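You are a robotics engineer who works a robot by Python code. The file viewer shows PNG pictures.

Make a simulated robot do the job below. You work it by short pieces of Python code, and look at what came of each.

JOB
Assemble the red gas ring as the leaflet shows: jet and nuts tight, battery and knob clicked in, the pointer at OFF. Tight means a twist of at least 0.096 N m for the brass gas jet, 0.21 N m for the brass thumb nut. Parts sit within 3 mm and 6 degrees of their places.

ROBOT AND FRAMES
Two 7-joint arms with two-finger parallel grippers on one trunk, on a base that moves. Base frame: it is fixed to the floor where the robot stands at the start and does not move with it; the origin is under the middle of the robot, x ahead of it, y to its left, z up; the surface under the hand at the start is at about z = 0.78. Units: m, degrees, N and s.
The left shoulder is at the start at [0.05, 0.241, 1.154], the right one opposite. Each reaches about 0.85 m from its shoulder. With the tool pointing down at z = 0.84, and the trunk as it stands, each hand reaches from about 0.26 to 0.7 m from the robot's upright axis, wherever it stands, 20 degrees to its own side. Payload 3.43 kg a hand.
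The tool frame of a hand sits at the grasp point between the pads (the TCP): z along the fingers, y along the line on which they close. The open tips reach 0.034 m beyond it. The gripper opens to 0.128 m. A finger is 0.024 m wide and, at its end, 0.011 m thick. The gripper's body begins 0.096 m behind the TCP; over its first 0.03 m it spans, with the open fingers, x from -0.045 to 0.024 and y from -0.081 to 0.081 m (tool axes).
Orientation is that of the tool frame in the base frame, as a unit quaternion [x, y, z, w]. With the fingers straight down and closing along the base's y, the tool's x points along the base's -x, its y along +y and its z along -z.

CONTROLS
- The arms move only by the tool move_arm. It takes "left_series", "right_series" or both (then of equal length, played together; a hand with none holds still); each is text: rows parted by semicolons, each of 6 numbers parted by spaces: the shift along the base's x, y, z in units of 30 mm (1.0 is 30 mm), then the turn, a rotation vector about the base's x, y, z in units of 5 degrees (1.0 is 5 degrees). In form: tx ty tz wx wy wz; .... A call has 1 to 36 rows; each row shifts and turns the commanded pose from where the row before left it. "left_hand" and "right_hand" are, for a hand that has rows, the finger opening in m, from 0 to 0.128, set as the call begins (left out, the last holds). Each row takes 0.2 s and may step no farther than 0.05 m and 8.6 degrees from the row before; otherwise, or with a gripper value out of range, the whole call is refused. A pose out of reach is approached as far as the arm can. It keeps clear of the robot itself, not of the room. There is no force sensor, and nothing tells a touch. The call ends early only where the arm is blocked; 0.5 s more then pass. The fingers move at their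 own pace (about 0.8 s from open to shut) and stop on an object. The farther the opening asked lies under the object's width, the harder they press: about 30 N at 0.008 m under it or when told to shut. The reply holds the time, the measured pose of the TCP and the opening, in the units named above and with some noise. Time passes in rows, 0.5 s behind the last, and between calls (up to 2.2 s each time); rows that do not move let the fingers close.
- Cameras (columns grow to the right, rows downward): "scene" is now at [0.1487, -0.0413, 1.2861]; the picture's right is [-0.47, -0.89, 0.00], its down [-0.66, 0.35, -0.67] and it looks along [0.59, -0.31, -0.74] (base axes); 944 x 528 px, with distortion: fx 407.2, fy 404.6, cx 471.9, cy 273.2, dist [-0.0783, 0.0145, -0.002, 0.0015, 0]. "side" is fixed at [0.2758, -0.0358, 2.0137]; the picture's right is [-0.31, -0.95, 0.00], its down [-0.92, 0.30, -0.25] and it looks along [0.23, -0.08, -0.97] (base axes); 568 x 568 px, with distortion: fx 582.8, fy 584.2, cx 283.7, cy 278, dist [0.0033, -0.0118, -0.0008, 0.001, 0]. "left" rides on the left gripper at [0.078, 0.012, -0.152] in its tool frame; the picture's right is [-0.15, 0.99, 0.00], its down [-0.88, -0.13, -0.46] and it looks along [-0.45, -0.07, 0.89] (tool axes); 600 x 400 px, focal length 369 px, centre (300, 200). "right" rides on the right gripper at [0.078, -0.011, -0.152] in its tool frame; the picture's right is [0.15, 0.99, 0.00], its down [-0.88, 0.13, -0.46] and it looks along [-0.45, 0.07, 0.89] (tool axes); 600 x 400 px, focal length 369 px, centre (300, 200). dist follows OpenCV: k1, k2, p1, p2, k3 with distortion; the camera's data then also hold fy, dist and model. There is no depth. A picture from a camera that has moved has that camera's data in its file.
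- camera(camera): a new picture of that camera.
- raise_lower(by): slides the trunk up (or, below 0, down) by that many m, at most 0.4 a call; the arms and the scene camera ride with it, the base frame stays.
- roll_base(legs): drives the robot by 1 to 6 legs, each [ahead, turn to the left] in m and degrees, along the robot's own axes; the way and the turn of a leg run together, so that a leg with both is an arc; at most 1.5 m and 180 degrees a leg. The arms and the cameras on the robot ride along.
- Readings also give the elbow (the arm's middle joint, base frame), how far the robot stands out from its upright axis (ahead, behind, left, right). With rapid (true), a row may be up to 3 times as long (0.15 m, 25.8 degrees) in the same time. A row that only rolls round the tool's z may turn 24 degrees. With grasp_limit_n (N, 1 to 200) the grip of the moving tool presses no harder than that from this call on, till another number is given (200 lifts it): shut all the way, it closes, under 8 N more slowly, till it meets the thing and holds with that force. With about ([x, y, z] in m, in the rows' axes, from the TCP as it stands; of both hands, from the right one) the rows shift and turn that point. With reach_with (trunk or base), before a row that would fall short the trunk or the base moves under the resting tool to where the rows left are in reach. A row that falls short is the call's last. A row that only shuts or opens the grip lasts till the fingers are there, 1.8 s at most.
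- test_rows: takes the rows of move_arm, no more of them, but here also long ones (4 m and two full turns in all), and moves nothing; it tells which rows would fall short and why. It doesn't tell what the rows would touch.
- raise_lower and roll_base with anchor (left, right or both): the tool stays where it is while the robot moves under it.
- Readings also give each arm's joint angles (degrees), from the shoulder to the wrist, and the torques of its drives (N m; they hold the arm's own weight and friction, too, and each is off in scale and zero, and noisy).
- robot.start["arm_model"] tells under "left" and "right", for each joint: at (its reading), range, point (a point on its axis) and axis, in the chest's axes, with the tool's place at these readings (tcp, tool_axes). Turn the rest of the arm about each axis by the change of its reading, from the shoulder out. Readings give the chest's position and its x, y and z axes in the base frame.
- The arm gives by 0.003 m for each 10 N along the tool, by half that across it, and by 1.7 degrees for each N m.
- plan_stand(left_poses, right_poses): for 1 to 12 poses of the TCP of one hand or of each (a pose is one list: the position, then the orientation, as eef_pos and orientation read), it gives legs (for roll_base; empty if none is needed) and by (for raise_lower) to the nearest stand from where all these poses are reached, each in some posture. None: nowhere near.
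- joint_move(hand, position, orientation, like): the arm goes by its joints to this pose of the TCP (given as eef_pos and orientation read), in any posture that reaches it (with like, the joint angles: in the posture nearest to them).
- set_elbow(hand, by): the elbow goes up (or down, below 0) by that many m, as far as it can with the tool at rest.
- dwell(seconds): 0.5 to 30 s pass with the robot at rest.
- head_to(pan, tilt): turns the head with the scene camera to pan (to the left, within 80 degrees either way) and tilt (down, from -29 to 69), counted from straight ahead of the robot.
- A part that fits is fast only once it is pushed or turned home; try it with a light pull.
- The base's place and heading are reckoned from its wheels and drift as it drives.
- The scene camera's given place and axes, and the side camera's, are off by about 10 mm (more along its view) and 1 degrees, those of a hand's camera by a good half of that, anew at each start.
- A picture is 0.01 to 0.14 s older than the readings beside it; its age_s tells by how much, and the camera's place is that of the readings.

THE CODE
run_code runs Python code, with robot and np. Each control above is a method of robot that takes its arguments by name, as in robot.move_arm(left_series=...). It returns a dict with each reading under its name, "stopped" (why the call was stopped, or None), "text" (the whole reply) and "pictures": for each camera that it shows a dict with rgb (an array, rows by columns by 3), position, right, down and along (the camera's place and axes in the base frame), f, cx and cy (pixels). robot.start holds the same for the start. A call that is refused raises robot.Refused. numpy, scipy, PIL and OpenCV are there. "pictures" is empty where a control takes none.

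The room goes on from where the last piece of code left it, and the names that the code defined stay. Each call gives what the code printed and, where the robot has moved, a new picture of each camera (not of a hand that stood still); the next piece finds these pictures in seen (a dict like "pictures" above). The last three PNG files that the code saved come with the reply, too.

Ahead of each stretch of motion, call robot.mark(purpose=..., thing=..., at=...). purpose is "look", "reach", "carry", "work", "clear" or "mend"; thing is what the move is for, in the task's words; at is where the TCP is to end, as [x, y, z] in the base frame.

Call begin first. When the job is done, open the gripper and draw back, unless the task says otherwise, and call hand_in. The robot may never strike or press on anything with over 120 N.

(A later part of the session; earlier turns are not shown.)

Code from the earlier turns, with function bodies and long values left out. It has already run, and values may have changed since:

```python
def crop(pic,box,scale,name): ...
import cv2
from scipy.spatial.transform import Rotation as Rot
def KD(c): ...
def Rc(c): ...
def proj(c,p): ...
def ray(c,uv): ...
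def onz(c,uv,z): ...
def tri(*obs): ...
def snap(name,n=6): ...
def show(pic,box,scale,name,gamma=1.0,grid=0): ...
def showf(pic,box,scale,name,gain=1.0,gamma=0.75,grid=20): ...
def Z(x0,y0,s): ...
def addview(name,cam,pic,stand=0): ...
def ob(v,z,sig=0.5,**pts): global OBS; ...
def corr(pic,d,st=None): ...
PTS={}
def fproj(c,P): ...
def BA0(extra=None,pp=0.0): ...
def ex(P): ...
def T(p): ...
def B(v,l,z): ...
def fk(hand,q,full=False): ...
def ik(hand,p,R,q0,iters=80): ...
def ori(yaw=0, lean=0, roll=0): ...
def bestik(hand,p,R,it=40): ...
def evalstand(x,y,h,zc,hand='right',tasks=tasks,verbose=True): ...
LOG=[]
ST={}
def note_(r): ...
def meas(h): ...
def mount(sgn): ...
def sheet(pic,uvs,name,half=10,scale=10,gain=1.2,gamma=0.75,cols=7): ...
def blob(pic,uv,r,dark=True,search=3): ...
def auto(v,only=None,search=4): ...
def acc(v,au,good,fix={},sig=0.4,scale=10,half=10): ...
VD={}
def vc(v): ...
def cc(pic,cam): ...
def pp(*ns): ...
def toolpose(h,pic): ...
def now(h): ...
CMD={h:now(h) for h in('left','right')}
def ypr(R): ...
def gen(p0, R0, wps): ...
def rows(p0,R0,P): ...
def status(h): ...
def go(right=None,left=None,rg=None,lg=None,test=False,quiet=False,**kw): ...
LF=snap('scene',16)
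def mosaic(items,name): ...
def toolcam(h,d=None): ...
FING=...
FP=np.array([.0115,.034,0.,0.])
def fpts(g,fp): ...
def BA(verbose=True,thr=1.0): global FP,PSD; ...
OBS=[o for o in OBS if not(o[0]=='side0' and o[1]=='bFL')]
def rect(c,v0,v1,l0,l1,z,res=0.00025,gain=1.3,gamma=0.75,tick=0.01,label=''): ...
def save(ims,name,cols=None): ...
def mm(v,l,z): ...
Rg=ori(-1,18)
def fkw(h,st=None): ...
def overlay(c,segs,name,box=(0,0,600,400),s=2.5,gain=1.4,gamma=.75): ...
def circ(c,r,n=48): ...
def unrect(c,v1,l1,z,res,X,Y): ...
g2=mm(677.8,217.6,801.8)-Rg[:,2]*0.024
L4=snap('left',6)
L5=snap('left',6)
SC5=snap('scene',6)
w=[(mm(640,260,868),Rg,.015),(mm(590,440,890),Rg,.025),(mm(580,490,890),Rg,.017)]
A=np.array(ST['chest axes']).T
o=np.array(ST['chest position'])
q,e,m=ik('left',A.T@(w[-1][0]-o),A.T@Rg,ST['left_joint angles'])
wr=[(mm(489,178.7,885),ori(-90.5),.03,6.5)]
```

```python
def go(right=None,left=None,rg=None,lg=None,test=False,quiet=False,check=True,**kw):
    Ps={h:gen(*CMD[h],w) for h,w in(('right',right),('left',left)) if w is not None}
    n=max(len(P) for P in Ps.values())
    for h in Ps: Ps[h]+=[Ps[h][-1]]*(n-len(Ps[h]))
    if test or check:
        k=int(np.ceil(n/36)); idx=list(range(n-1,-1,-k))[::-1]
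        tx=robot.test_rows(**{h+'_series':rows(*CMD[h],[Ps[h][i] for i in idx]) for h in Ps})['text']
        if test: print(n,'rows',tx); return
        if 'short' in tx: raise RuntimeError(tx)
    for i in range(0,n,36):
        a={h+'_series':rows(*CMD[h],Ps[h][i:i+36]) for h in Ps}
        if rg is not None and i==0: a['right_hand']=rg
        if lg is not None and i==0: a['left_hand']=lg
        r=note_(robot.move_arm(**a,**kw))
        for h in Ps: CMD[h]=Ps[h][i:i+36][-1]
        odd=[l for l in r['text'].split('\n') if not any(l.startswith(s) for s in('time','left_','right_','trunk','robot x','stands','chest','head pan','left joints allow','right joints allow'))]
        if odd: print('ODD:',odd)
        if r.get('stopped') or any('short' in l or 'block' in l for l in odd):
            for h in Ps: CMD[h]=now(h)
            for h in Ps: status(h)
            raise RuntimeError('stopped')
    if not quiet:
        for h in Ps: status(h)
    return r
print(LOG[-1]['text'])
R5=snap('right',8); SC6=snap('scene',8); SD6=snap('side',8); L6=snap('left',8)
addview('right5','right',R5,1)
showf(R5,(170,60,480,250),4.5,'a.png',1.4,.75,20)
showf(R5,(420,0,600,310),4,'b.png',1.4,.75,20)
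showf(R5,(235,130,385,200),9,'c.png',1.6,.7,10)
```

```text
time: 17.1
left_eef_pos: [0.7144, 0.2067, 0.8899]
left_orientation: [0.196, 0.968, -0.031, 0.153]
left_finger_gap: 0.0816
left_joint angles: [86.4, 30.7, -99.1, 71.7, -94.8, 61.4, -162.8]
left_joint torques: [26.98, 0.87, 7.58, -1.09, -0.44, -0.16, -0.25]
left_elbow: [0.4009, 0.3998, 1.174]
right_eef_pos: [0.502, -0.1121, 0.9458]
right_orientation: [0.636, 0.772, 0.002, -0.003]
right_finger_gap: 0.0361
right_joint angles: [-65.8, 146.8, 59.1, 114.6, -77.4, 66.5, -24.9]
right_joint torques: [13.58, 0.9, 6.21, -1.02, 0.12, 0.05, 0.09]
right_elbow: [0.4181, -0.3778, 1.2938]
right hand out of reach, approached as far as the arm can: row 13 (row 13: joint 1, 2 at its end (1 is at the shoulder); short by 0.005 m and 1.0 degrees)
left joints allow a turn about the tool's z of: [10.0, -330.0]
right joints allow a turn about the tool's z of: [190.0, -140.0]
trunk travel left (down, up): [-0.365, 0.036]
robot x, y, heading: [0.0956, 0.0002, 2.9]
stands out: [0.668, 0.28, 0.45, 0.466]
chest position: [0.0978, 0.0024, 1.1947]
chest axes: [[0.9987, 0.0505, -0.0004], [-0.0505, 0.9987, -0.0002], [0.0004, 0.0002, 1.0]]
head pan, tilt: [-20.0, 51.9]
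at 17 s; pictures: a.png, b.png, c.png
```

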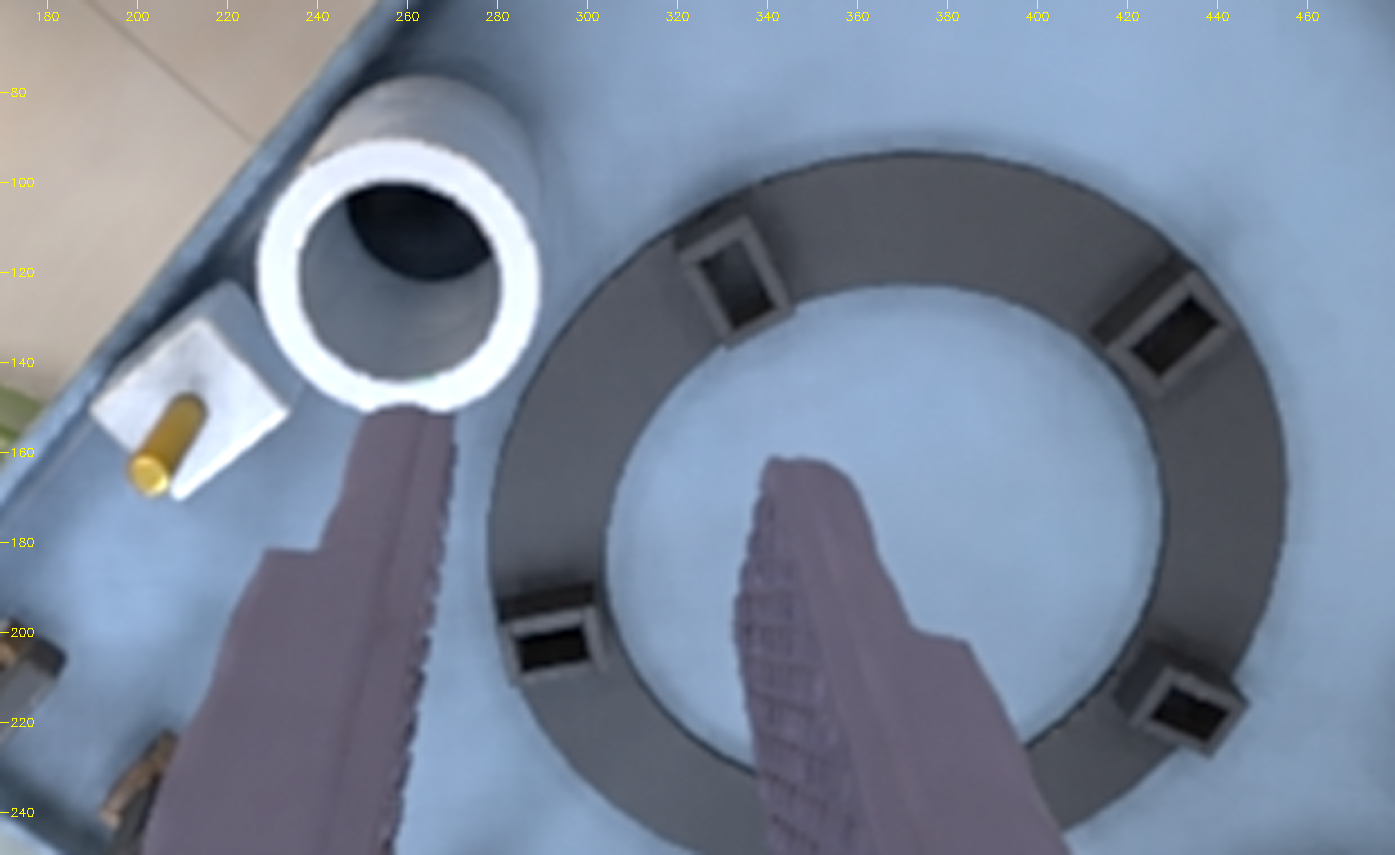

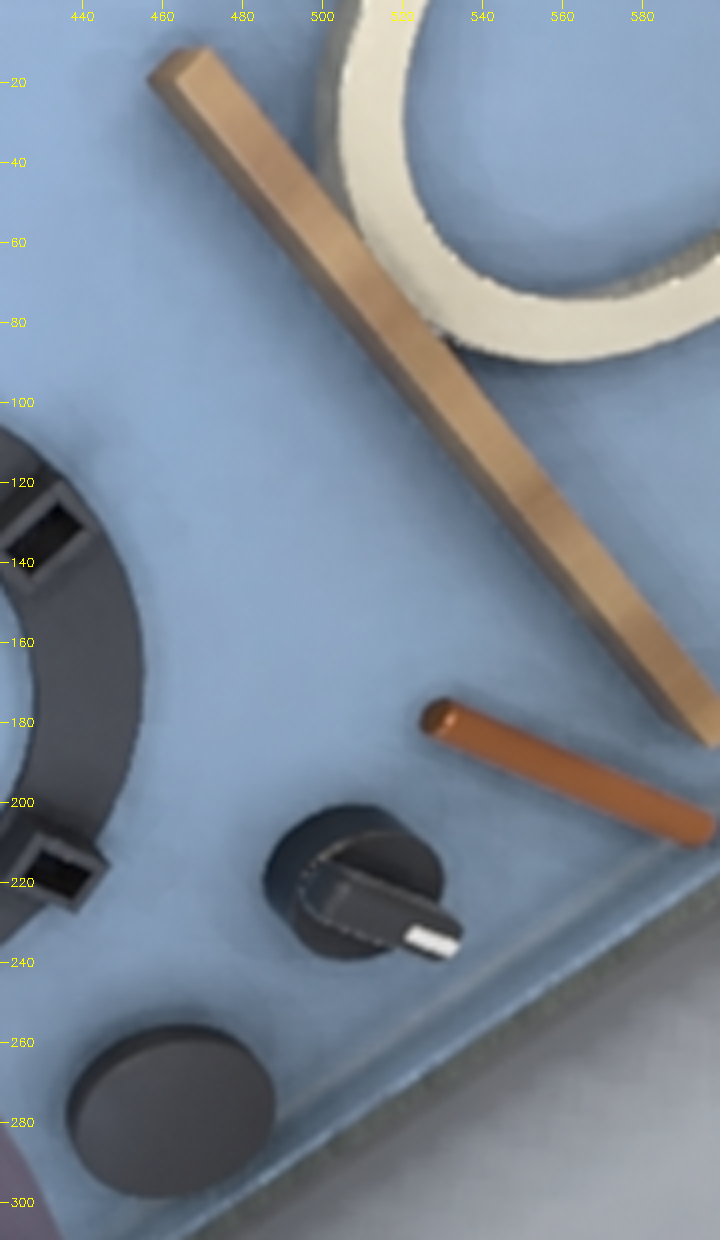

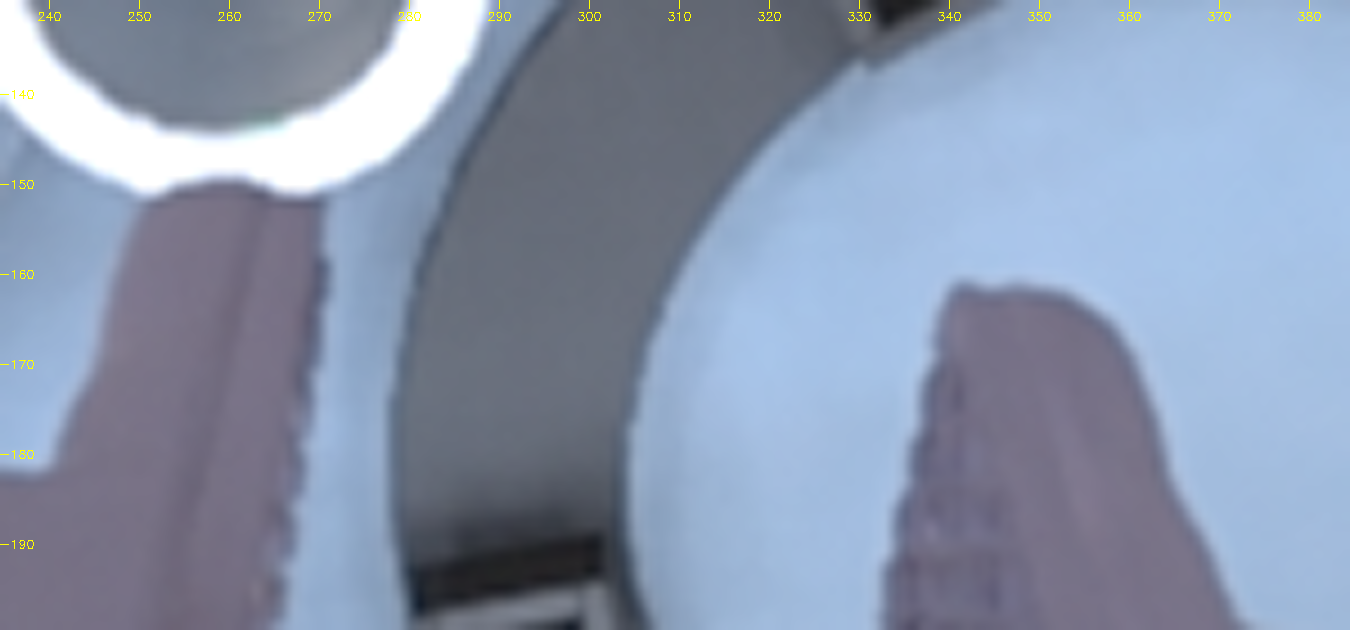

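```python
ob('right5',Z(170,60,4.5),0.5,vtop=(148,474),tube=(399,278),s4=(735,281),s5=(1168,332),s3=(550,648),s1=(1187,709),vA=(89,410),vB=(201,314),vC=(291,411),vD=(178,500))
ob('right5',Z(420,0,4),0.6,knobtip=(432,941),cap=(172,1120))
ob('left0',Z(55,70,5),0.5,vA=(500,163),vB=(630,202),vC=(599,318))
ob('scene0',Z(380,170,7),0.5,vA=(525,1151),vB=(385,1148),vC=(400,1053),vD=(540,1058))
OBS=[o for o in OBS if not(o[1]=='knobtip')]
FING.append(('right',.036,[(271.3,150.6),(266.5,189.5),(340.0,160.8),(332.6,198.5)]))
print(fproj(toolcam('right'),fpts(.036,FP)))
FING.pop()
BA(); pp('vA','vB','vC','vD','vtop','tube','sockL','sockR','boss','stud','postF','postB')
tc=toolcam('right')
def onx(uv,x): d=ray(tc,uv); return tc['position']+d*(x-tc['position'][0])/d[0]
for uv in[(251,151),(240.5,181.5),(228,181.5),(201,250),(360,168),(372,199),(384.5,202),(408,250),(182,300),(440,325)]: print(uv,np.round(onx(uv,.012)*1000,1))
addview('side6','side',SD6,1); addview('scene6','scene',SC6,1)
save([rect(vc(v),.47,.66,-.33,-.16,.79,res=.00025,label=v) for v in['right0','right1','scene6']],'a.png')
```

```text
[[272.5142 151.1678]
 [267.7755 190.4189]
 [339.4665 160.4334]
 [331.3863 198.7192]]
cost 60.0 463 stand [-0.0007  0.0008 -0.002 ] FP [0.0117 0.0338 0.0007 0.0002]
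scene [-2.1  9.6 -9.8] [ 0.15 -0.36  0.61] +- [1.3 1.7 1.3] [0.15 0.12 0.1 ]
side [ 2.4 -0.3  8.6] [ 0.02 -0.08 -1.  ] +- [4.3 5.2 2.3] [0.25 0.21 0.13]
left [-2.2 -1.1 -4.1] [ 0.09 -0.81  0.11] +- [0.6 0.7 1.1] [0.13 0.14 0.08]
right [-2.8 -2.1 -2.3] [ 0.12 -0.34 -0.15] +- [0.6 0.7 1.1] [0.14 0.14 0.09]
  big left2 cap [0.2 1.6]
  big left0 vB [-0.1  2.6]
  fing right 0.128 [ 0.5  0.3  0.1 -0.2 -0.3  0.  -0.4 -0.1]
  fing left 0.128 [ 0.1  0.4 -0.1 -0.1  0.4 -0.2 -0.1 -0. ]
  fing left 0.11 [-0.3 -0.  -0.  -0.1  0.  -0.4  0.   0.6]
vA [453.6   6.8 806.7] [0.8 0.8 1.7]
vB [458.5  34.  804.1] [0.8 0.8 1.8]
vC [482.   30.2 805.4] [0.7 0.8 1.8]
vD [476.4   2.3 806.3] [0.8 0.9 1.7]
vtop [467.2  18.8 840.4] [0.7 0.6 1.2]
tube [478.3  72.1 840.6] [0.7 0.6 1.6]
sockL [ 619.6 -232.4  810.9] [0.9 0.8 1.6]
sockR [ 619.5 -308.6  811.2] [1.  1.1 1.9]
boss [ 619.9 -270.7  805.9] [1.3 1.2 2.2]
stud [ 619.8 -270.4  813.5] [1.3 1.1 2.2]
postF [ 486.4 -185.3  847.3] [0.8 0.7 1.4]
postB [ 697.2 -355.7  846.7] [1.1 1.3 1.7]
(251, 151) [ 12.  -29.1  29.5]
(240.5, 181.5) [ 12.  -29.3  -9. ]
(228, 181.5) [ 12.  -34.4 -10.6]
(201, 250) [ 12.  -34.2 -60.7]
(360, 168) [12.  28.4 26.5]
(372, 199) [12.  28.2 -9.3]
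(384.5, 202) [ 12.   33.6 -10.6]
(408, 250) [ 12.   34.2 -46.7]
(182, 300) [ 12.  -33.9 -82.2]
(440, 325) [ 12.   33.5 -81.3]
at 17 s; pictures: none, as the robot has not moved
```

View /workdir/runs/start0/a.png

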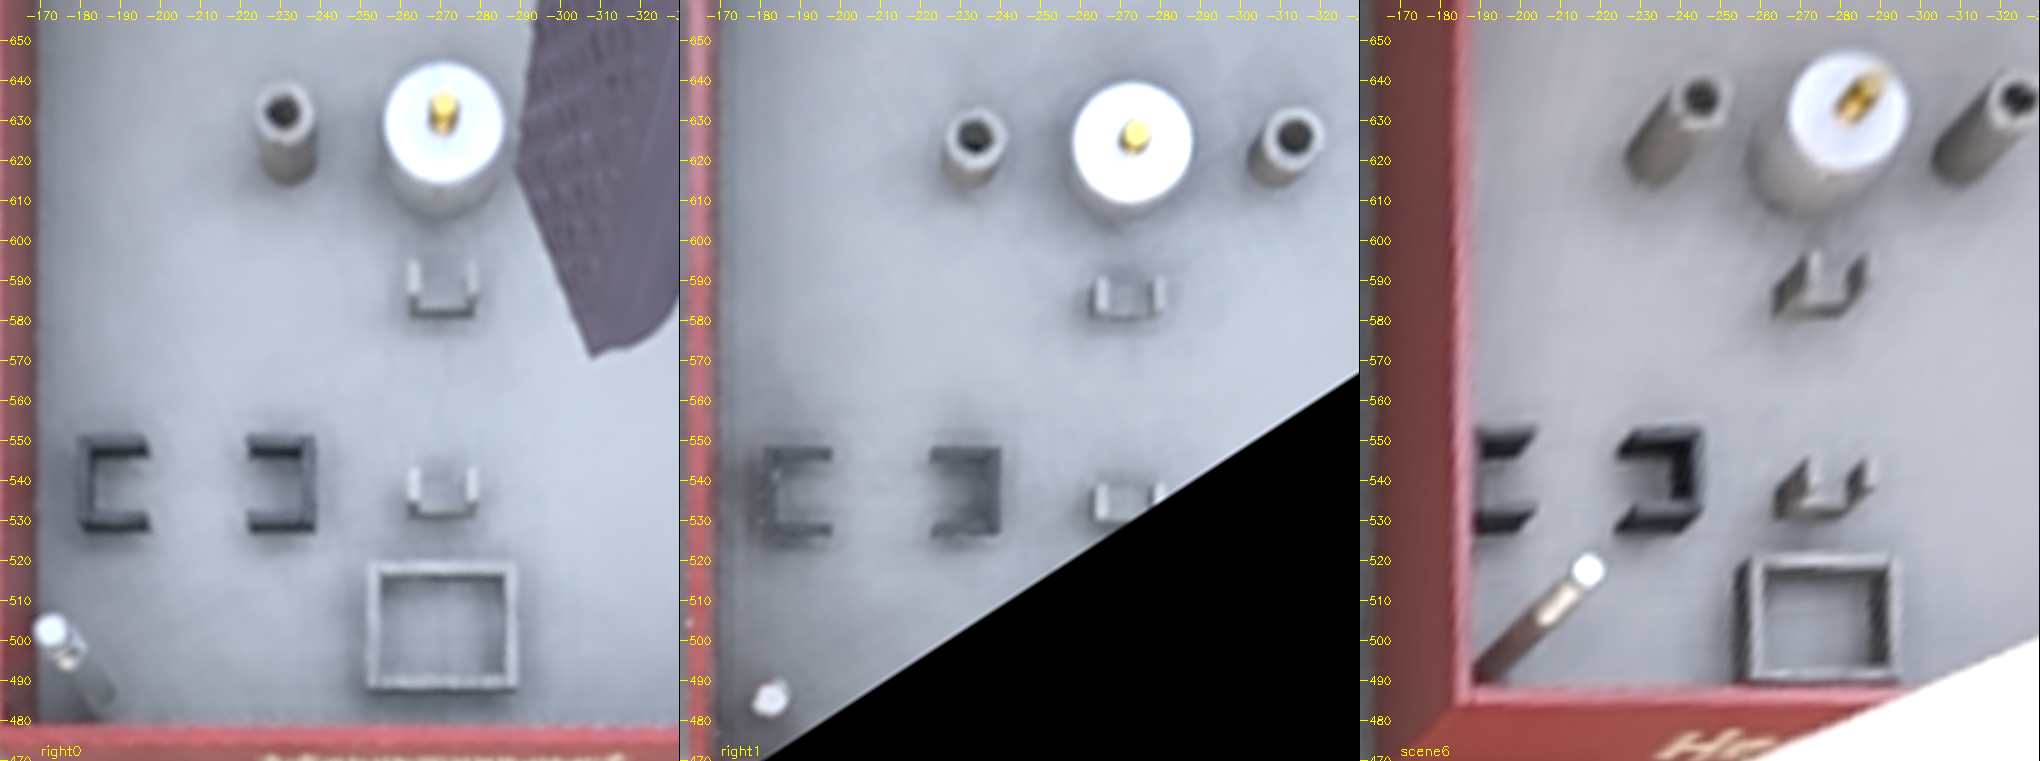

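```python
CMD={h:now(h) for h in('left','right')}
CMD['left']=(CMD['left'][0],Rg)
Rv=ori(-10.5)
go(right=[(mm(467.4,17.6,890),Rv,.025,7),(mm(467.4,17.6,832.5),Rv,.015)],test=True)
def chest(): return np.array(ST['chest axes']).T,np.array(ST['chest position'])
def ikw(h,p,R,q0):
    A,o=chest(); return ik(h,A.T@(p-o),A.T@R,q0)
qb,e,m=ikw('right',mm(489,178.7,885),ori(-90.5),[75,15,-92,102,-106,88,19]); print(qb,e)
q0=np.array(ST['right_joint angles']); A,o=chest()
for s in np.linspace(0,1,11):
    P,O,pts,_=fk('right',q0+(qb-q0)*s,True); print(np.round(T(A@P+o),3),'wrist',np.round(T(A@pts[5]+o),3),'elbow',np.round(T(A@pts[3]+o),3),np.round(ypr(A@O)))
```

```text
11 rows right hand would fall short: row 11 (row 11: joint 1, 2 at its end (1 is at the shoulder); short by 0.016 m and 0.0 degrees; another posture of the arm reaches the last pose; with reach_with the robot looks for a place from which the rows are in reach)
[  88.0173   19.2675 -100.925    98.3964  -93.6207   78.8198   14.859 ] 2.7996883837301437e-16
[0.507 0.082 0.945] wrist [0.508 0.081 1.181] elbow [ 0.528 -0.197  1.295] [-57.  -0.  -0.]
[ 0.606 -0.025  0.979] wrist [ 0.575 -0.012  1.212] elbow [ 0.491 -0.277  1.327] [-80.   5.   7.]
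[ 0.648 -0.13   0.997] wrist [ 0.609 -0.115  1.229] elbow [ 0.446 -0.349  1.323] [-100.    2.   10.]
[ 0.649 -0.2    0.98 ] wrist [ 0.617 -0.201  1.214] elbow [ 0.406 -0.403  1.284] [-117.   -4.    7.]
[ 0.631 -0.214  0.936] wrist [ 0.616 -0.246  1.169] elbow [ 0.385 -0.431  1.223] [-129.   -8.   -2.]
[ 0.61  -0.168  0.887] wrist [ 0.617 -0.236  1.113] elbow [ 0.389 -0.427  1.155] [-135.  -11.  -13.]
[ 0.586 -0.08   0.857] wrist [ 0.62  -0.174  1.071] elbow [ 0.416 -0.394  1.098] [-134.  -11.  -22.]
[0.555 0.02  0.853] wrist [ 0.614 -0.079  1.059] elbow [ 0.459 -0.336  1.069] [-127.  -12.  -27.]
[0.518 0.105 0.864] wrist [0.589 0.026 1.074] elbow [ 0.503 -0.263  1.075] [-115.  -11.  -25.]
[0.488 0.158 0.875] wrist [0.543 0.116 1.101] elbow [ 0.535 -0.185  1.115] [-101.   -8.  -15.]
[0.489 0.179 0.885] wrist [0.489 0.179 1.121] elbow [ 0.543 -0.111  1.18 ] [-90.   0.   0.]
at 17 s; pictures: scene, side
```

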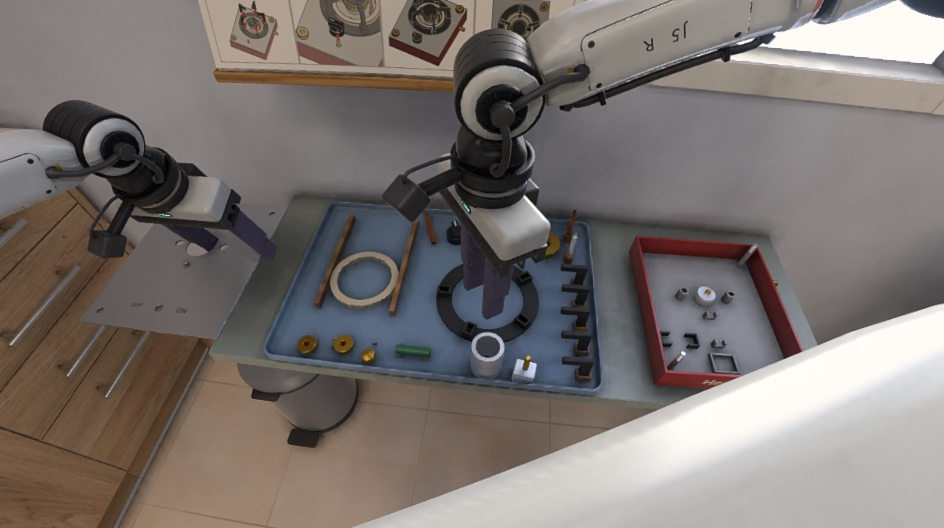

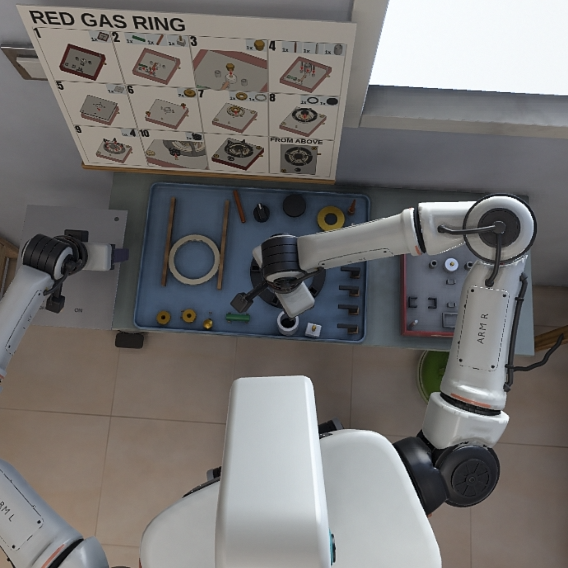

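```python
robot.mark(purpose='reach',thing='valve',at=mm(467.4,17.6,832.5).tolist())
r=note_(robot.raise_lower(by=-0.035,anchor='left'))
CMD={h:now(h) for h in('left','right')}; status('left'); status('right')
go(right=[(mm(467.4,17.6,882),Rv,.025,7),(mm(467.4,17.6,832.5),Rv,.015)],test=True)
r=go(right=[(mm(467.4,17.6,884),Rv,.025,7)],rg=0.033)
R6=snap('right',6)
save([rect(cc(R6,'right'),.44,.51,-.02,.10,.806,res=.0001,gain=1.0)],'a.png')
```

```text
left TCP [586.4 456.6 890.7] ypr [-1.1 18.  -0. ] err [0. 0. 0.] [0. 0. 0.] read-cam [ 0.   0.5 -0. ] gap 0.0816 
   q [89.7, 31.5, -98.3, 73.2, -93.1, 64.6, -162.6] tau [25.74, 0.76, 7.33, -1.16, -0.53, -0.27, -0.25] t 18.4
right TCP [508.1  82.1 908.6] ypr [-57.2  -0.3  -0.2] err [0. 0. 0.] [0. 0. 0.] read-cam [-0.3  0.6  2.4] gap 0.0361 
   q [-66.8, 146.4, 59.9, 114.7, -78.2, 67.0, -24.6] tau [12.41, 0.3, 6.09, -0.83, -0.02, -0.03, 0.05] t 18.4
11 rows every row is in reach
right TCP [466.6  18.3 887. ] ypr [-10.4   0.3   0.4] err [-0.8  0.7  3. ] [ 0.3  -0.33  0.12] read-cam [-0.2 -0.4 -1.2] gap 0.0332 
   q [-60.7, 138.8, 49.6, 130.9, -86.0, 60.9, -64.0] tau [10.34, 1.54, 5.35, -0.85, 0.13, 0.13, 0.1] t 20.3
at 20 s; pictures: scene, right, side, a.png
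```

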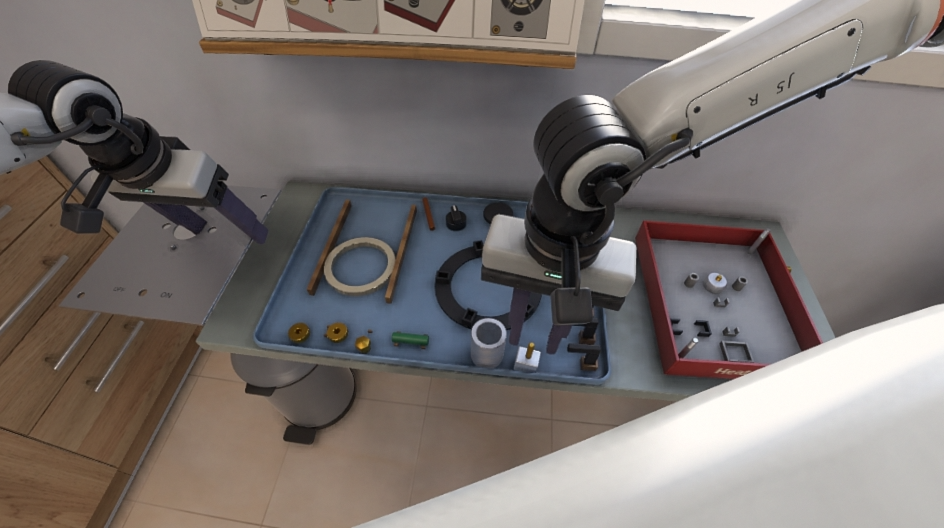

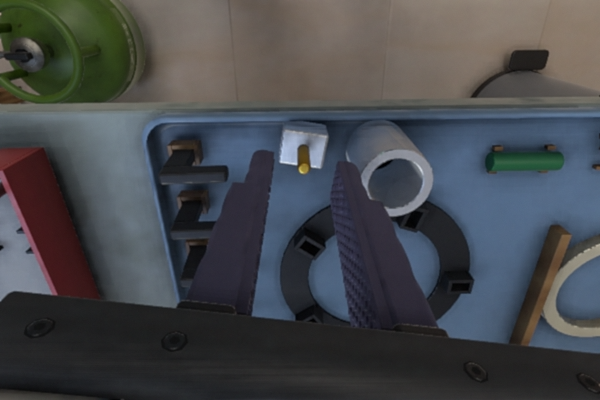

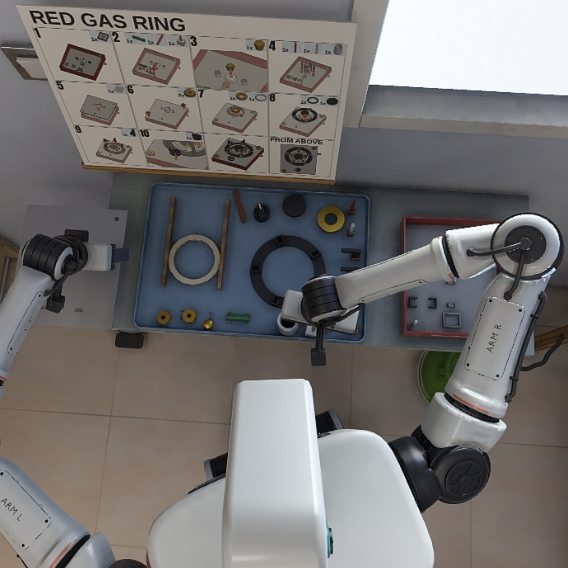

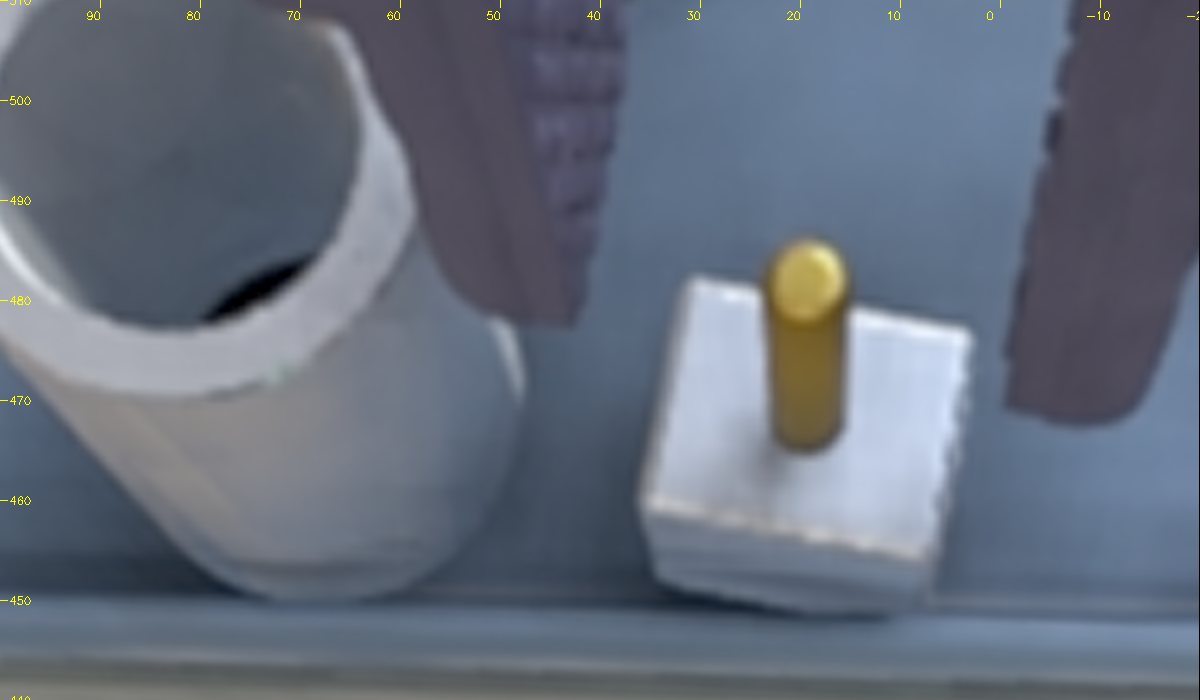

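```python
addview('right6','right',R6,1)
c=cc(R6,'right'); U=lambda X,Y: unrect(c,.51,.10,.806,.0001,X,Y)
ob('right6',U,0.5,vC=(690,276),vD=(973,329),vA=(932,560),vB=(637,505),vtop=(807,280))
OBS=[o for o in OBS if not(o[0]=='left0' and o[1]=='vB') and not (o[0]=='left2' and o[1]=='cap')]
r=go(right=[(mm(468.4,18.2,845),ori(-10.8),.014),(mm(468.4,18.2,832.5),None,.006)])
R7=snap('right',4); showf(R7,(220,100,440,230),6,'a.png',1.2)
```

```text
right TCP [468.6  19.3 835.4] ypr [-11.    0.2   0.3] err [0.2 1.1 2.9] [ 0.25 -0.23 -0.16] read-cam [-2.1  0.4 -1.1] gap 0.0329 
   q [-67.0, 142.9, 44.4, 127.9, -94.4, 54.3, -59.4] tau [9.75, 1.14, 4.08, -0.28, -0.21, -0.03, 0.09] t 21.7
at 22 s; pictures: scene, right, side, a.png
```

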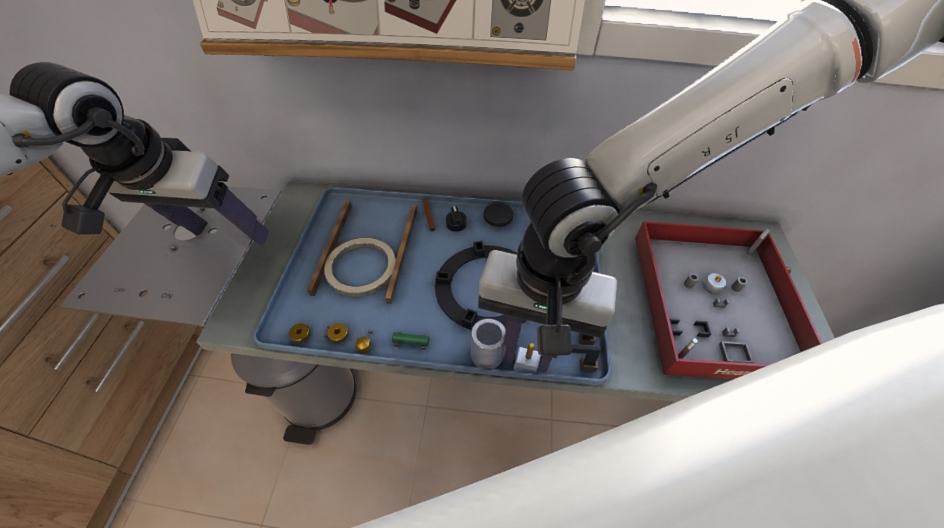

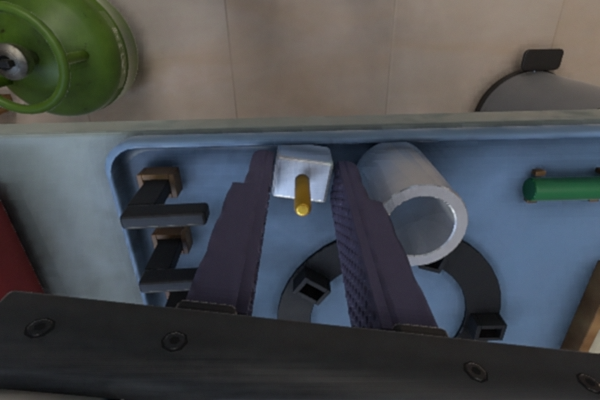

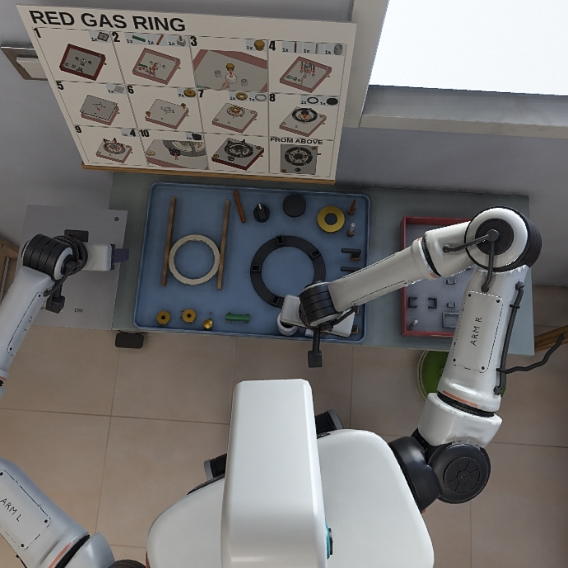

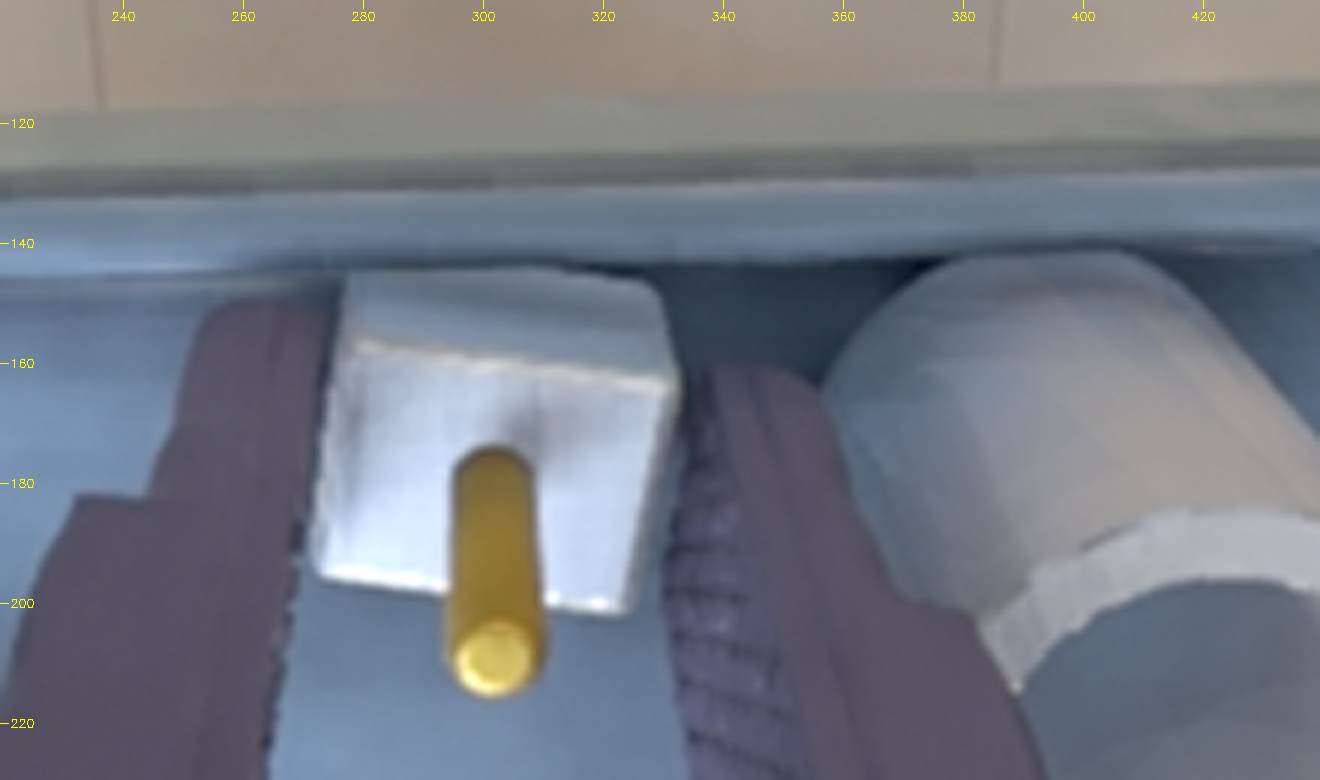

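```python
addview('right7','right',R7,1)
ob('right7',Z(220,100,6),0.6,vA=(343,338),vB=(675,381),vC=(630,615),vD=(314,575),vtop=(496,658))
def fixcmd(h,d,rv=(0,0,0)): CMD[h]=(CMD[h][0]+mm(*d),Rot.from_rotvec(np.radians(B(*rv))).as_matrix()@CMD[h][1])
fixcmd('right',(-0.3,0.8,3.0),(0.27,-0.28,0))
r=go(right=[(mm(468.3,18.6,832.3),ori(-10.8),.006)])
r=go(right=[('wait',1)],rg=0.0)
R8=snap('right',4)
robot.mark(purpose='carry',thing='valve',at=mm(502.5,-270.5,834).tolist())
w=[(mm(468.3,18.6,850),None,.009),(mm(470,14,905),None,.025),(mm(480,-30,922),ori(-9),.03),(mm(502.5,-235,922),ori(0),.04),(mm(502.5,-270.5,905),None,.02)]
go(right=w,test=True)
showf(R8,(220,100,440,230),6,'a.png',1.2)
```

```text
right TCP [469.5  19.7 835. ] ypr [-10.9   0.1   0.4] err [1.2 1.1 2.7] [ 0.35 -0.18 -0.08] read-cam [-3.   0.2 -0.8] gap 0.033 
   q [-65.9, 143.5, 43.2, 127.9, -93.6, 53.0, -59.8] tau [8.55, 1.35, 2.92, -1.06, -0.21, 0.33, 0.01] t 22.4
right TCP [468.8  20.8 833.6] ypr [-10.9   0.1   0.7] err [0.5 2.2 1.3] [ 0.68 -0.27 -0.05] read-cam [-0.5  0.2  0.2] gap 0.0289 
   q [-65.8, 143.6, 43.2, 128.0, -94.0, 52.9, -59.5] tau [8.06, 1.45, 2.46, -0.21, 0.0, 0.47, 0.03] t 23.1
15 rows every row is in reach
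at 23 s; pictures: scene, right, side, a.png
```

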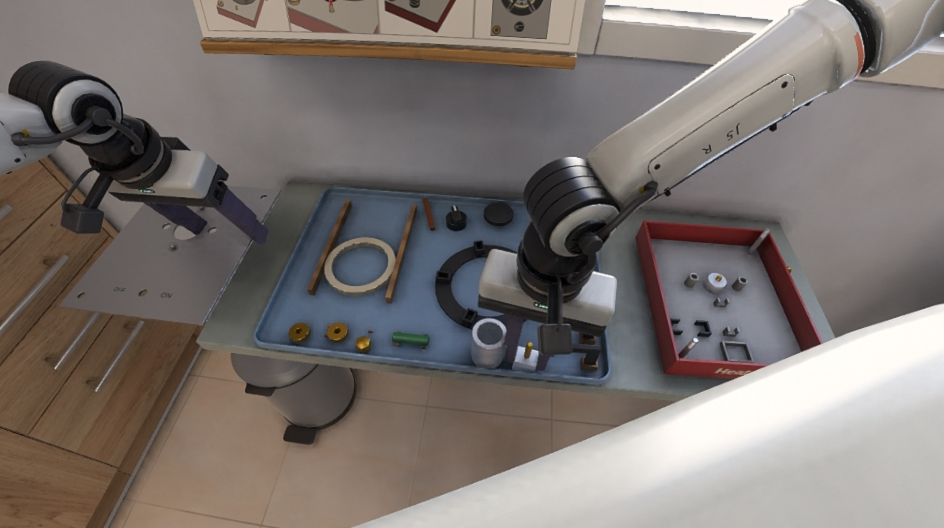

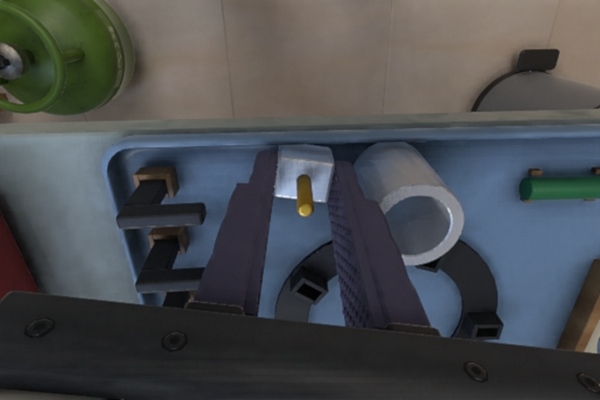

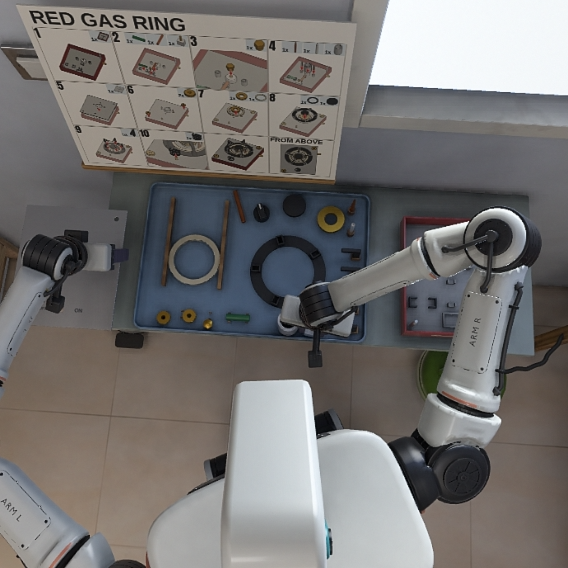

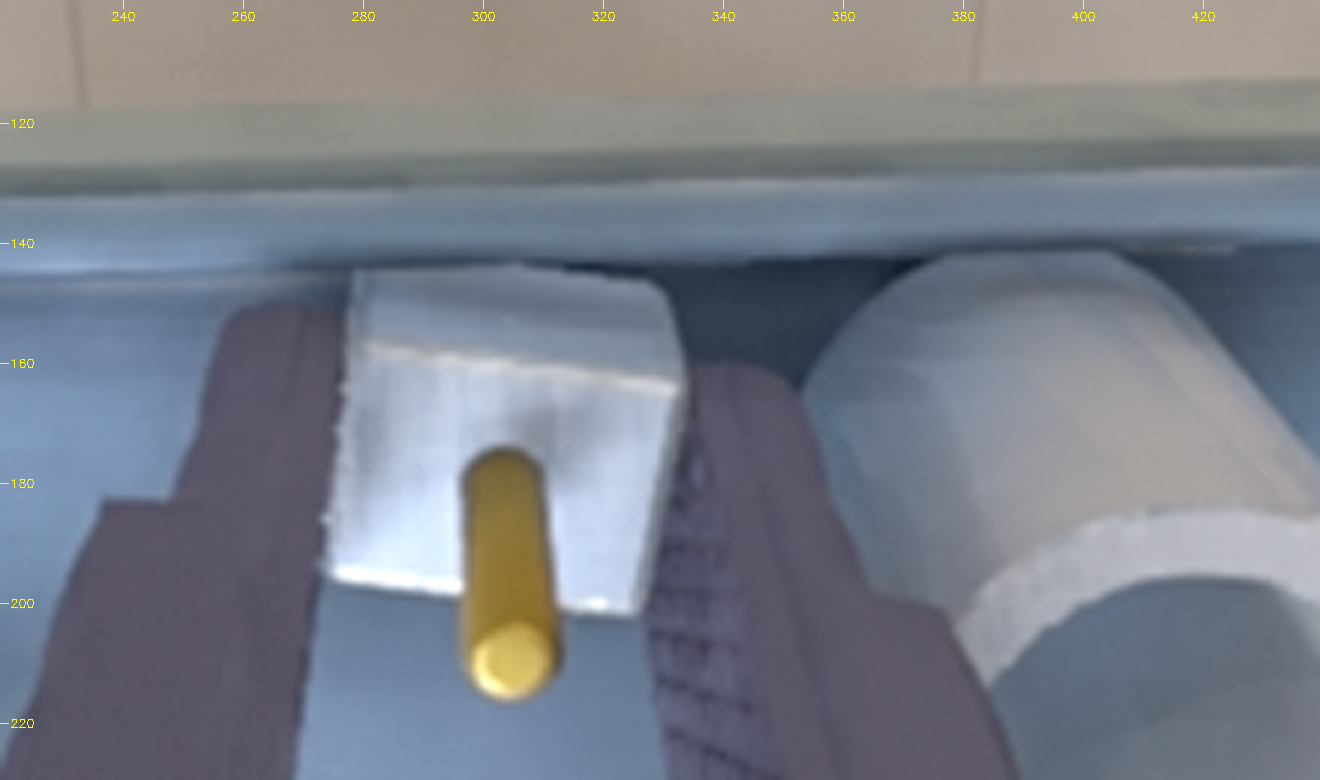

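```python
def lk(a,b,pts,win=15):
    ga=cv2.cvtColor(a['rgb'],cv2.COLOR_RGB2GRAY); gb=cv2.cvtColor(b['rgb'],cv2.COLOR_RGB2GRAY)
    p,st,er=cv2.calcOpticalFlowPyrLK(ga,gb,np.float32(pts).reshape(-1,1,2),None,winSize=(win,win),maxLevel=2,criteria=(3,40,.001)); return p[:,0]
c7,c8=cc(R7,'right'),cc(R8,'right')
for n,uv,z in[('s3',proj(c7,PTS['s3']),.7985),('s4',proj(c7,PTS['s4']),.7985),('tube',(440,205),.8405),('bat',(526,188),.79),('prong',(205,213),.826),('holder',(176,170),.792),('bin',(512,52),0.05),('bottle',(12,60),.5)]:
    P=onz(c7,uv,z); print(n,np.round(uv,1),'seen',np.round(lk(R7,R8,[uv],25)[0]-uv,2),'pred',np.round(proj(c8,P)-uv,2))
BA(); pp('vA','vB','vC','vD','vtop','tube')
for v in ['right0','right1','right5','right6','right7']: print(v,np.round(VD[v][:3]*1000,2),np.round(np.degrees(VD[v][3:]),2))
for r in LOG[-5:]: print(np.round(T(fkw('right',r)[0])*1000,1),np.round(T(np.array(r['right_eef_pos']))*1000,1),r['chest position'])
save([rect(vc(v),.44,.50,-.06,.10,.795,res=.0002,gain=1.2,label=v) for v in['right5','right6','right7','scene1']],'a.png',2)
```

```text
s3 [311.5 290.1] seen [-2.76 -0.19] pred [-2.9   1.57]
s4 [436.3 256.2] seen [-3.51 -0.39] pred [-2.45  1.07]
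tube [440 205] seen [-4.26 -0.28] pred [-2.28  1.32]
bat [526 188] seen [-3.31 -0.62] pred [-2.5  0.7]
prong [205 213] seen [-3.02  0.1 ] pred [-4.27  1.68]
holder [176 170] seen [-3.81 -0.11] pred [-4.55  1.08]
bin [512  52] seen [-4.38  1.29] pred [-3.59  0.16]
bottle [12 60] seen [-5.03 -0.69] pred [-6.03 -0.4 ]
cost 54.5 491 stand [-0.0005  0.0009 -0.0018] FP [0.0117 0.0339 0.0006 0.0002]
scene [-2.4  9.1 -9.3] [ 0.17 -0.38  0.64] +- [1.3 1.7 1.3] [0.15 0.12 0.09]
side [ 2.4 -0.5  9.5] [ 0.03 -0.09 -0.99] +- [4.3 5.2 2.1] [0.25 0.21 0.13]
left [-2.1 -1.1 -3.8] [ 0.07 -0.77  0.11] +- [0.6 0.7 1.1] [0.13 0.14 0.07]
right [-2.7 -2.4 -1.9] [ 0.18 -0.33 -0.12] +- [0.5 0.7 1. ] [0.13 0.13 0.09]
  fing right 0.128 [ 0.5  0.2  0.  -0.3 -0.2  0.1 -0.4  0. ]
  fing left 0.128 [ 0.1  0.4 -0.1 -0.1  0.4 -0.2 -0.  -0. ]
  fing left 0.11 [-0.3 -0.  -0.  -0.1  0.  -0.4  0.   0.6]
vA [454.    6.6 806.3] [0.6 0.5 1.5]
vB [459.   35.3 807.2] [0.6 0.5 1.5]
vC [482.1  30.7 806.7] [0.7 0.5 1.4]
vD [476.8   2.3 806.5] [0.7 0.6 1.5]
vtop [467.5  18.8 840.3] [0.6 0.4 1.2]
tube [478.5  72.2 840.8] [0.6 0.5 1.6]
right0 [ 0.03  0.3  -0.36] [0.08 0.01 0.  ]
right1 [-0.15 -0.37  0.09] [-0.05  0.    0.03]
right5 [ 0.47  0.2  -0.65] [ 0.   -0.09 -0.02]
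right6 [-0.24 -0.05  0.05] [-0.    0.03  0.01]
right7 [ 0.15 -0.32  0.04] [-0.03 -0.01 -0.  ]
[506.2  82.3 910.7] [507.8  82.7 911. ] [0.0978, 0.0031, 1.1623]
[465.3  17.1 885.7] [466.4  17.9 885.8] [0.0974, 0.0024, 1.1575]
[468.5  18.8 834.3] [466.4  19.7 834.3] [0.0986, 0.002, 1.1587]
[467.4  18.6 834.1] [466.5  19.9 834.2] [0.0975, 0.0022, 1.1577]
[468.1  19.8 834.4] [468.3  21.  833.8] [0.0977, 0.0024, 1.1576]
at 23 s; pictures: a.png
```

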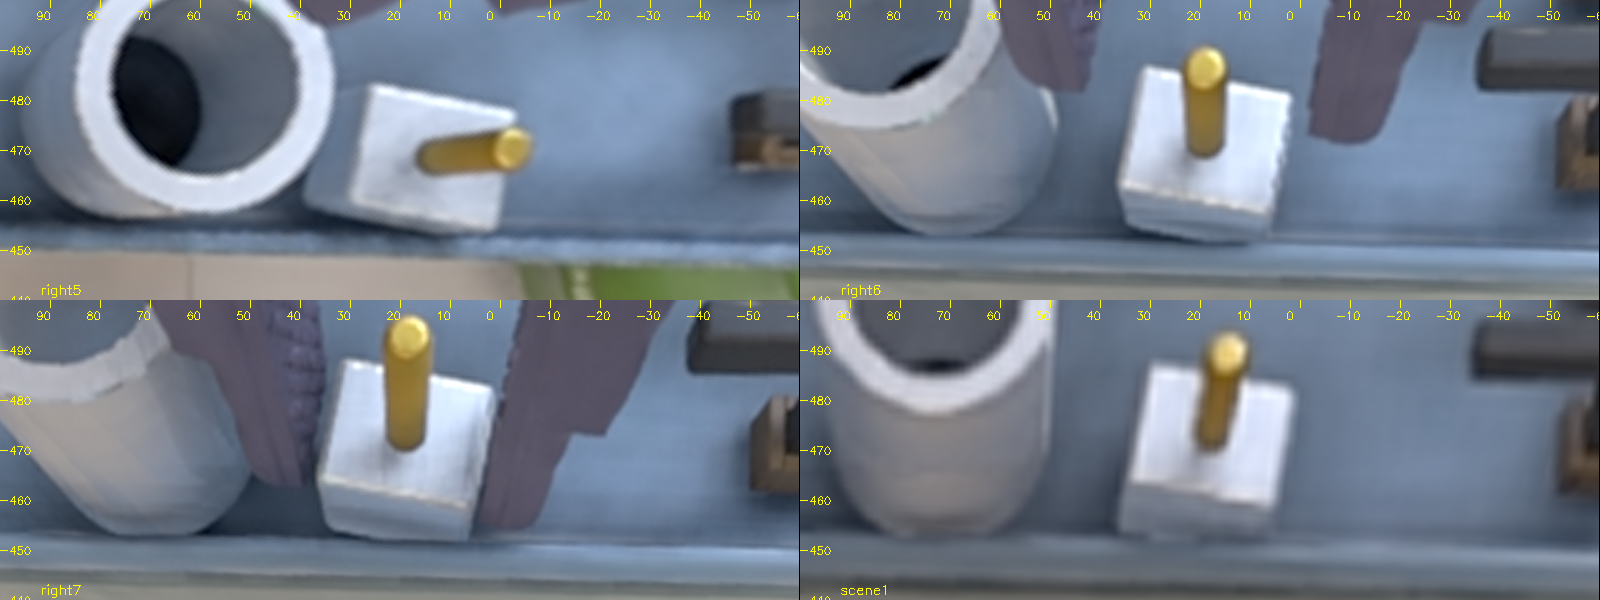

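```python
SIGV=np.array([.0007]*3+[np.radians(.08)]*3)
def tl(uv,z,h='right'): return onz(toolcam(h),uv,z)*1000
a=Z(220,100,6)
print([np.round(tl(a(*q),.0276),1) for q in[(355,341),(680,383),(640,616),(328,577)]],tl(a(511,660),-.006))
w=[(mm(468.3,18.6,850),None,.009),(mm(470,14,905),None,.025),(mm(480,-30,922),ori(-9),.03),(mm(502.5,-235,922),ori(0),.04),(mm(502.5,-270.5,900),None,.02),(mm(502.5,-270.5,862),None,.015)]
r=go(right=w)
R9=snap('right',6); showf(R9,(160,60,520,310),4,'a.png',1.2)
```

```text
[array([ 11.9, -14.5,  27.6]), array([12.2, 13.9, 27.6]), array([-10.9,  14.6,  27.6]), array([-11. , -14.2,  27.6])] [ 0.9765  0.1891 -6.    ]
right TCP [ 502.7 -270.6  857.9] ypr [-0.1 -0.1 -0.2] err [ 0.2 -0.1 -4.1] [-0.18  0.11 -0.09] read-cam [-1.  -1.5  2. ] gap 0.0289 
   q [-47.0, 59.7, 46.9, 129.8, -108.3, 99.8, -139.3] tau [1.83, 6.31, 6.26, 1.96, 0.0, 0.05, 0.01] t 27.3
at 27 s; pictures: scene, right, side, a.png
```

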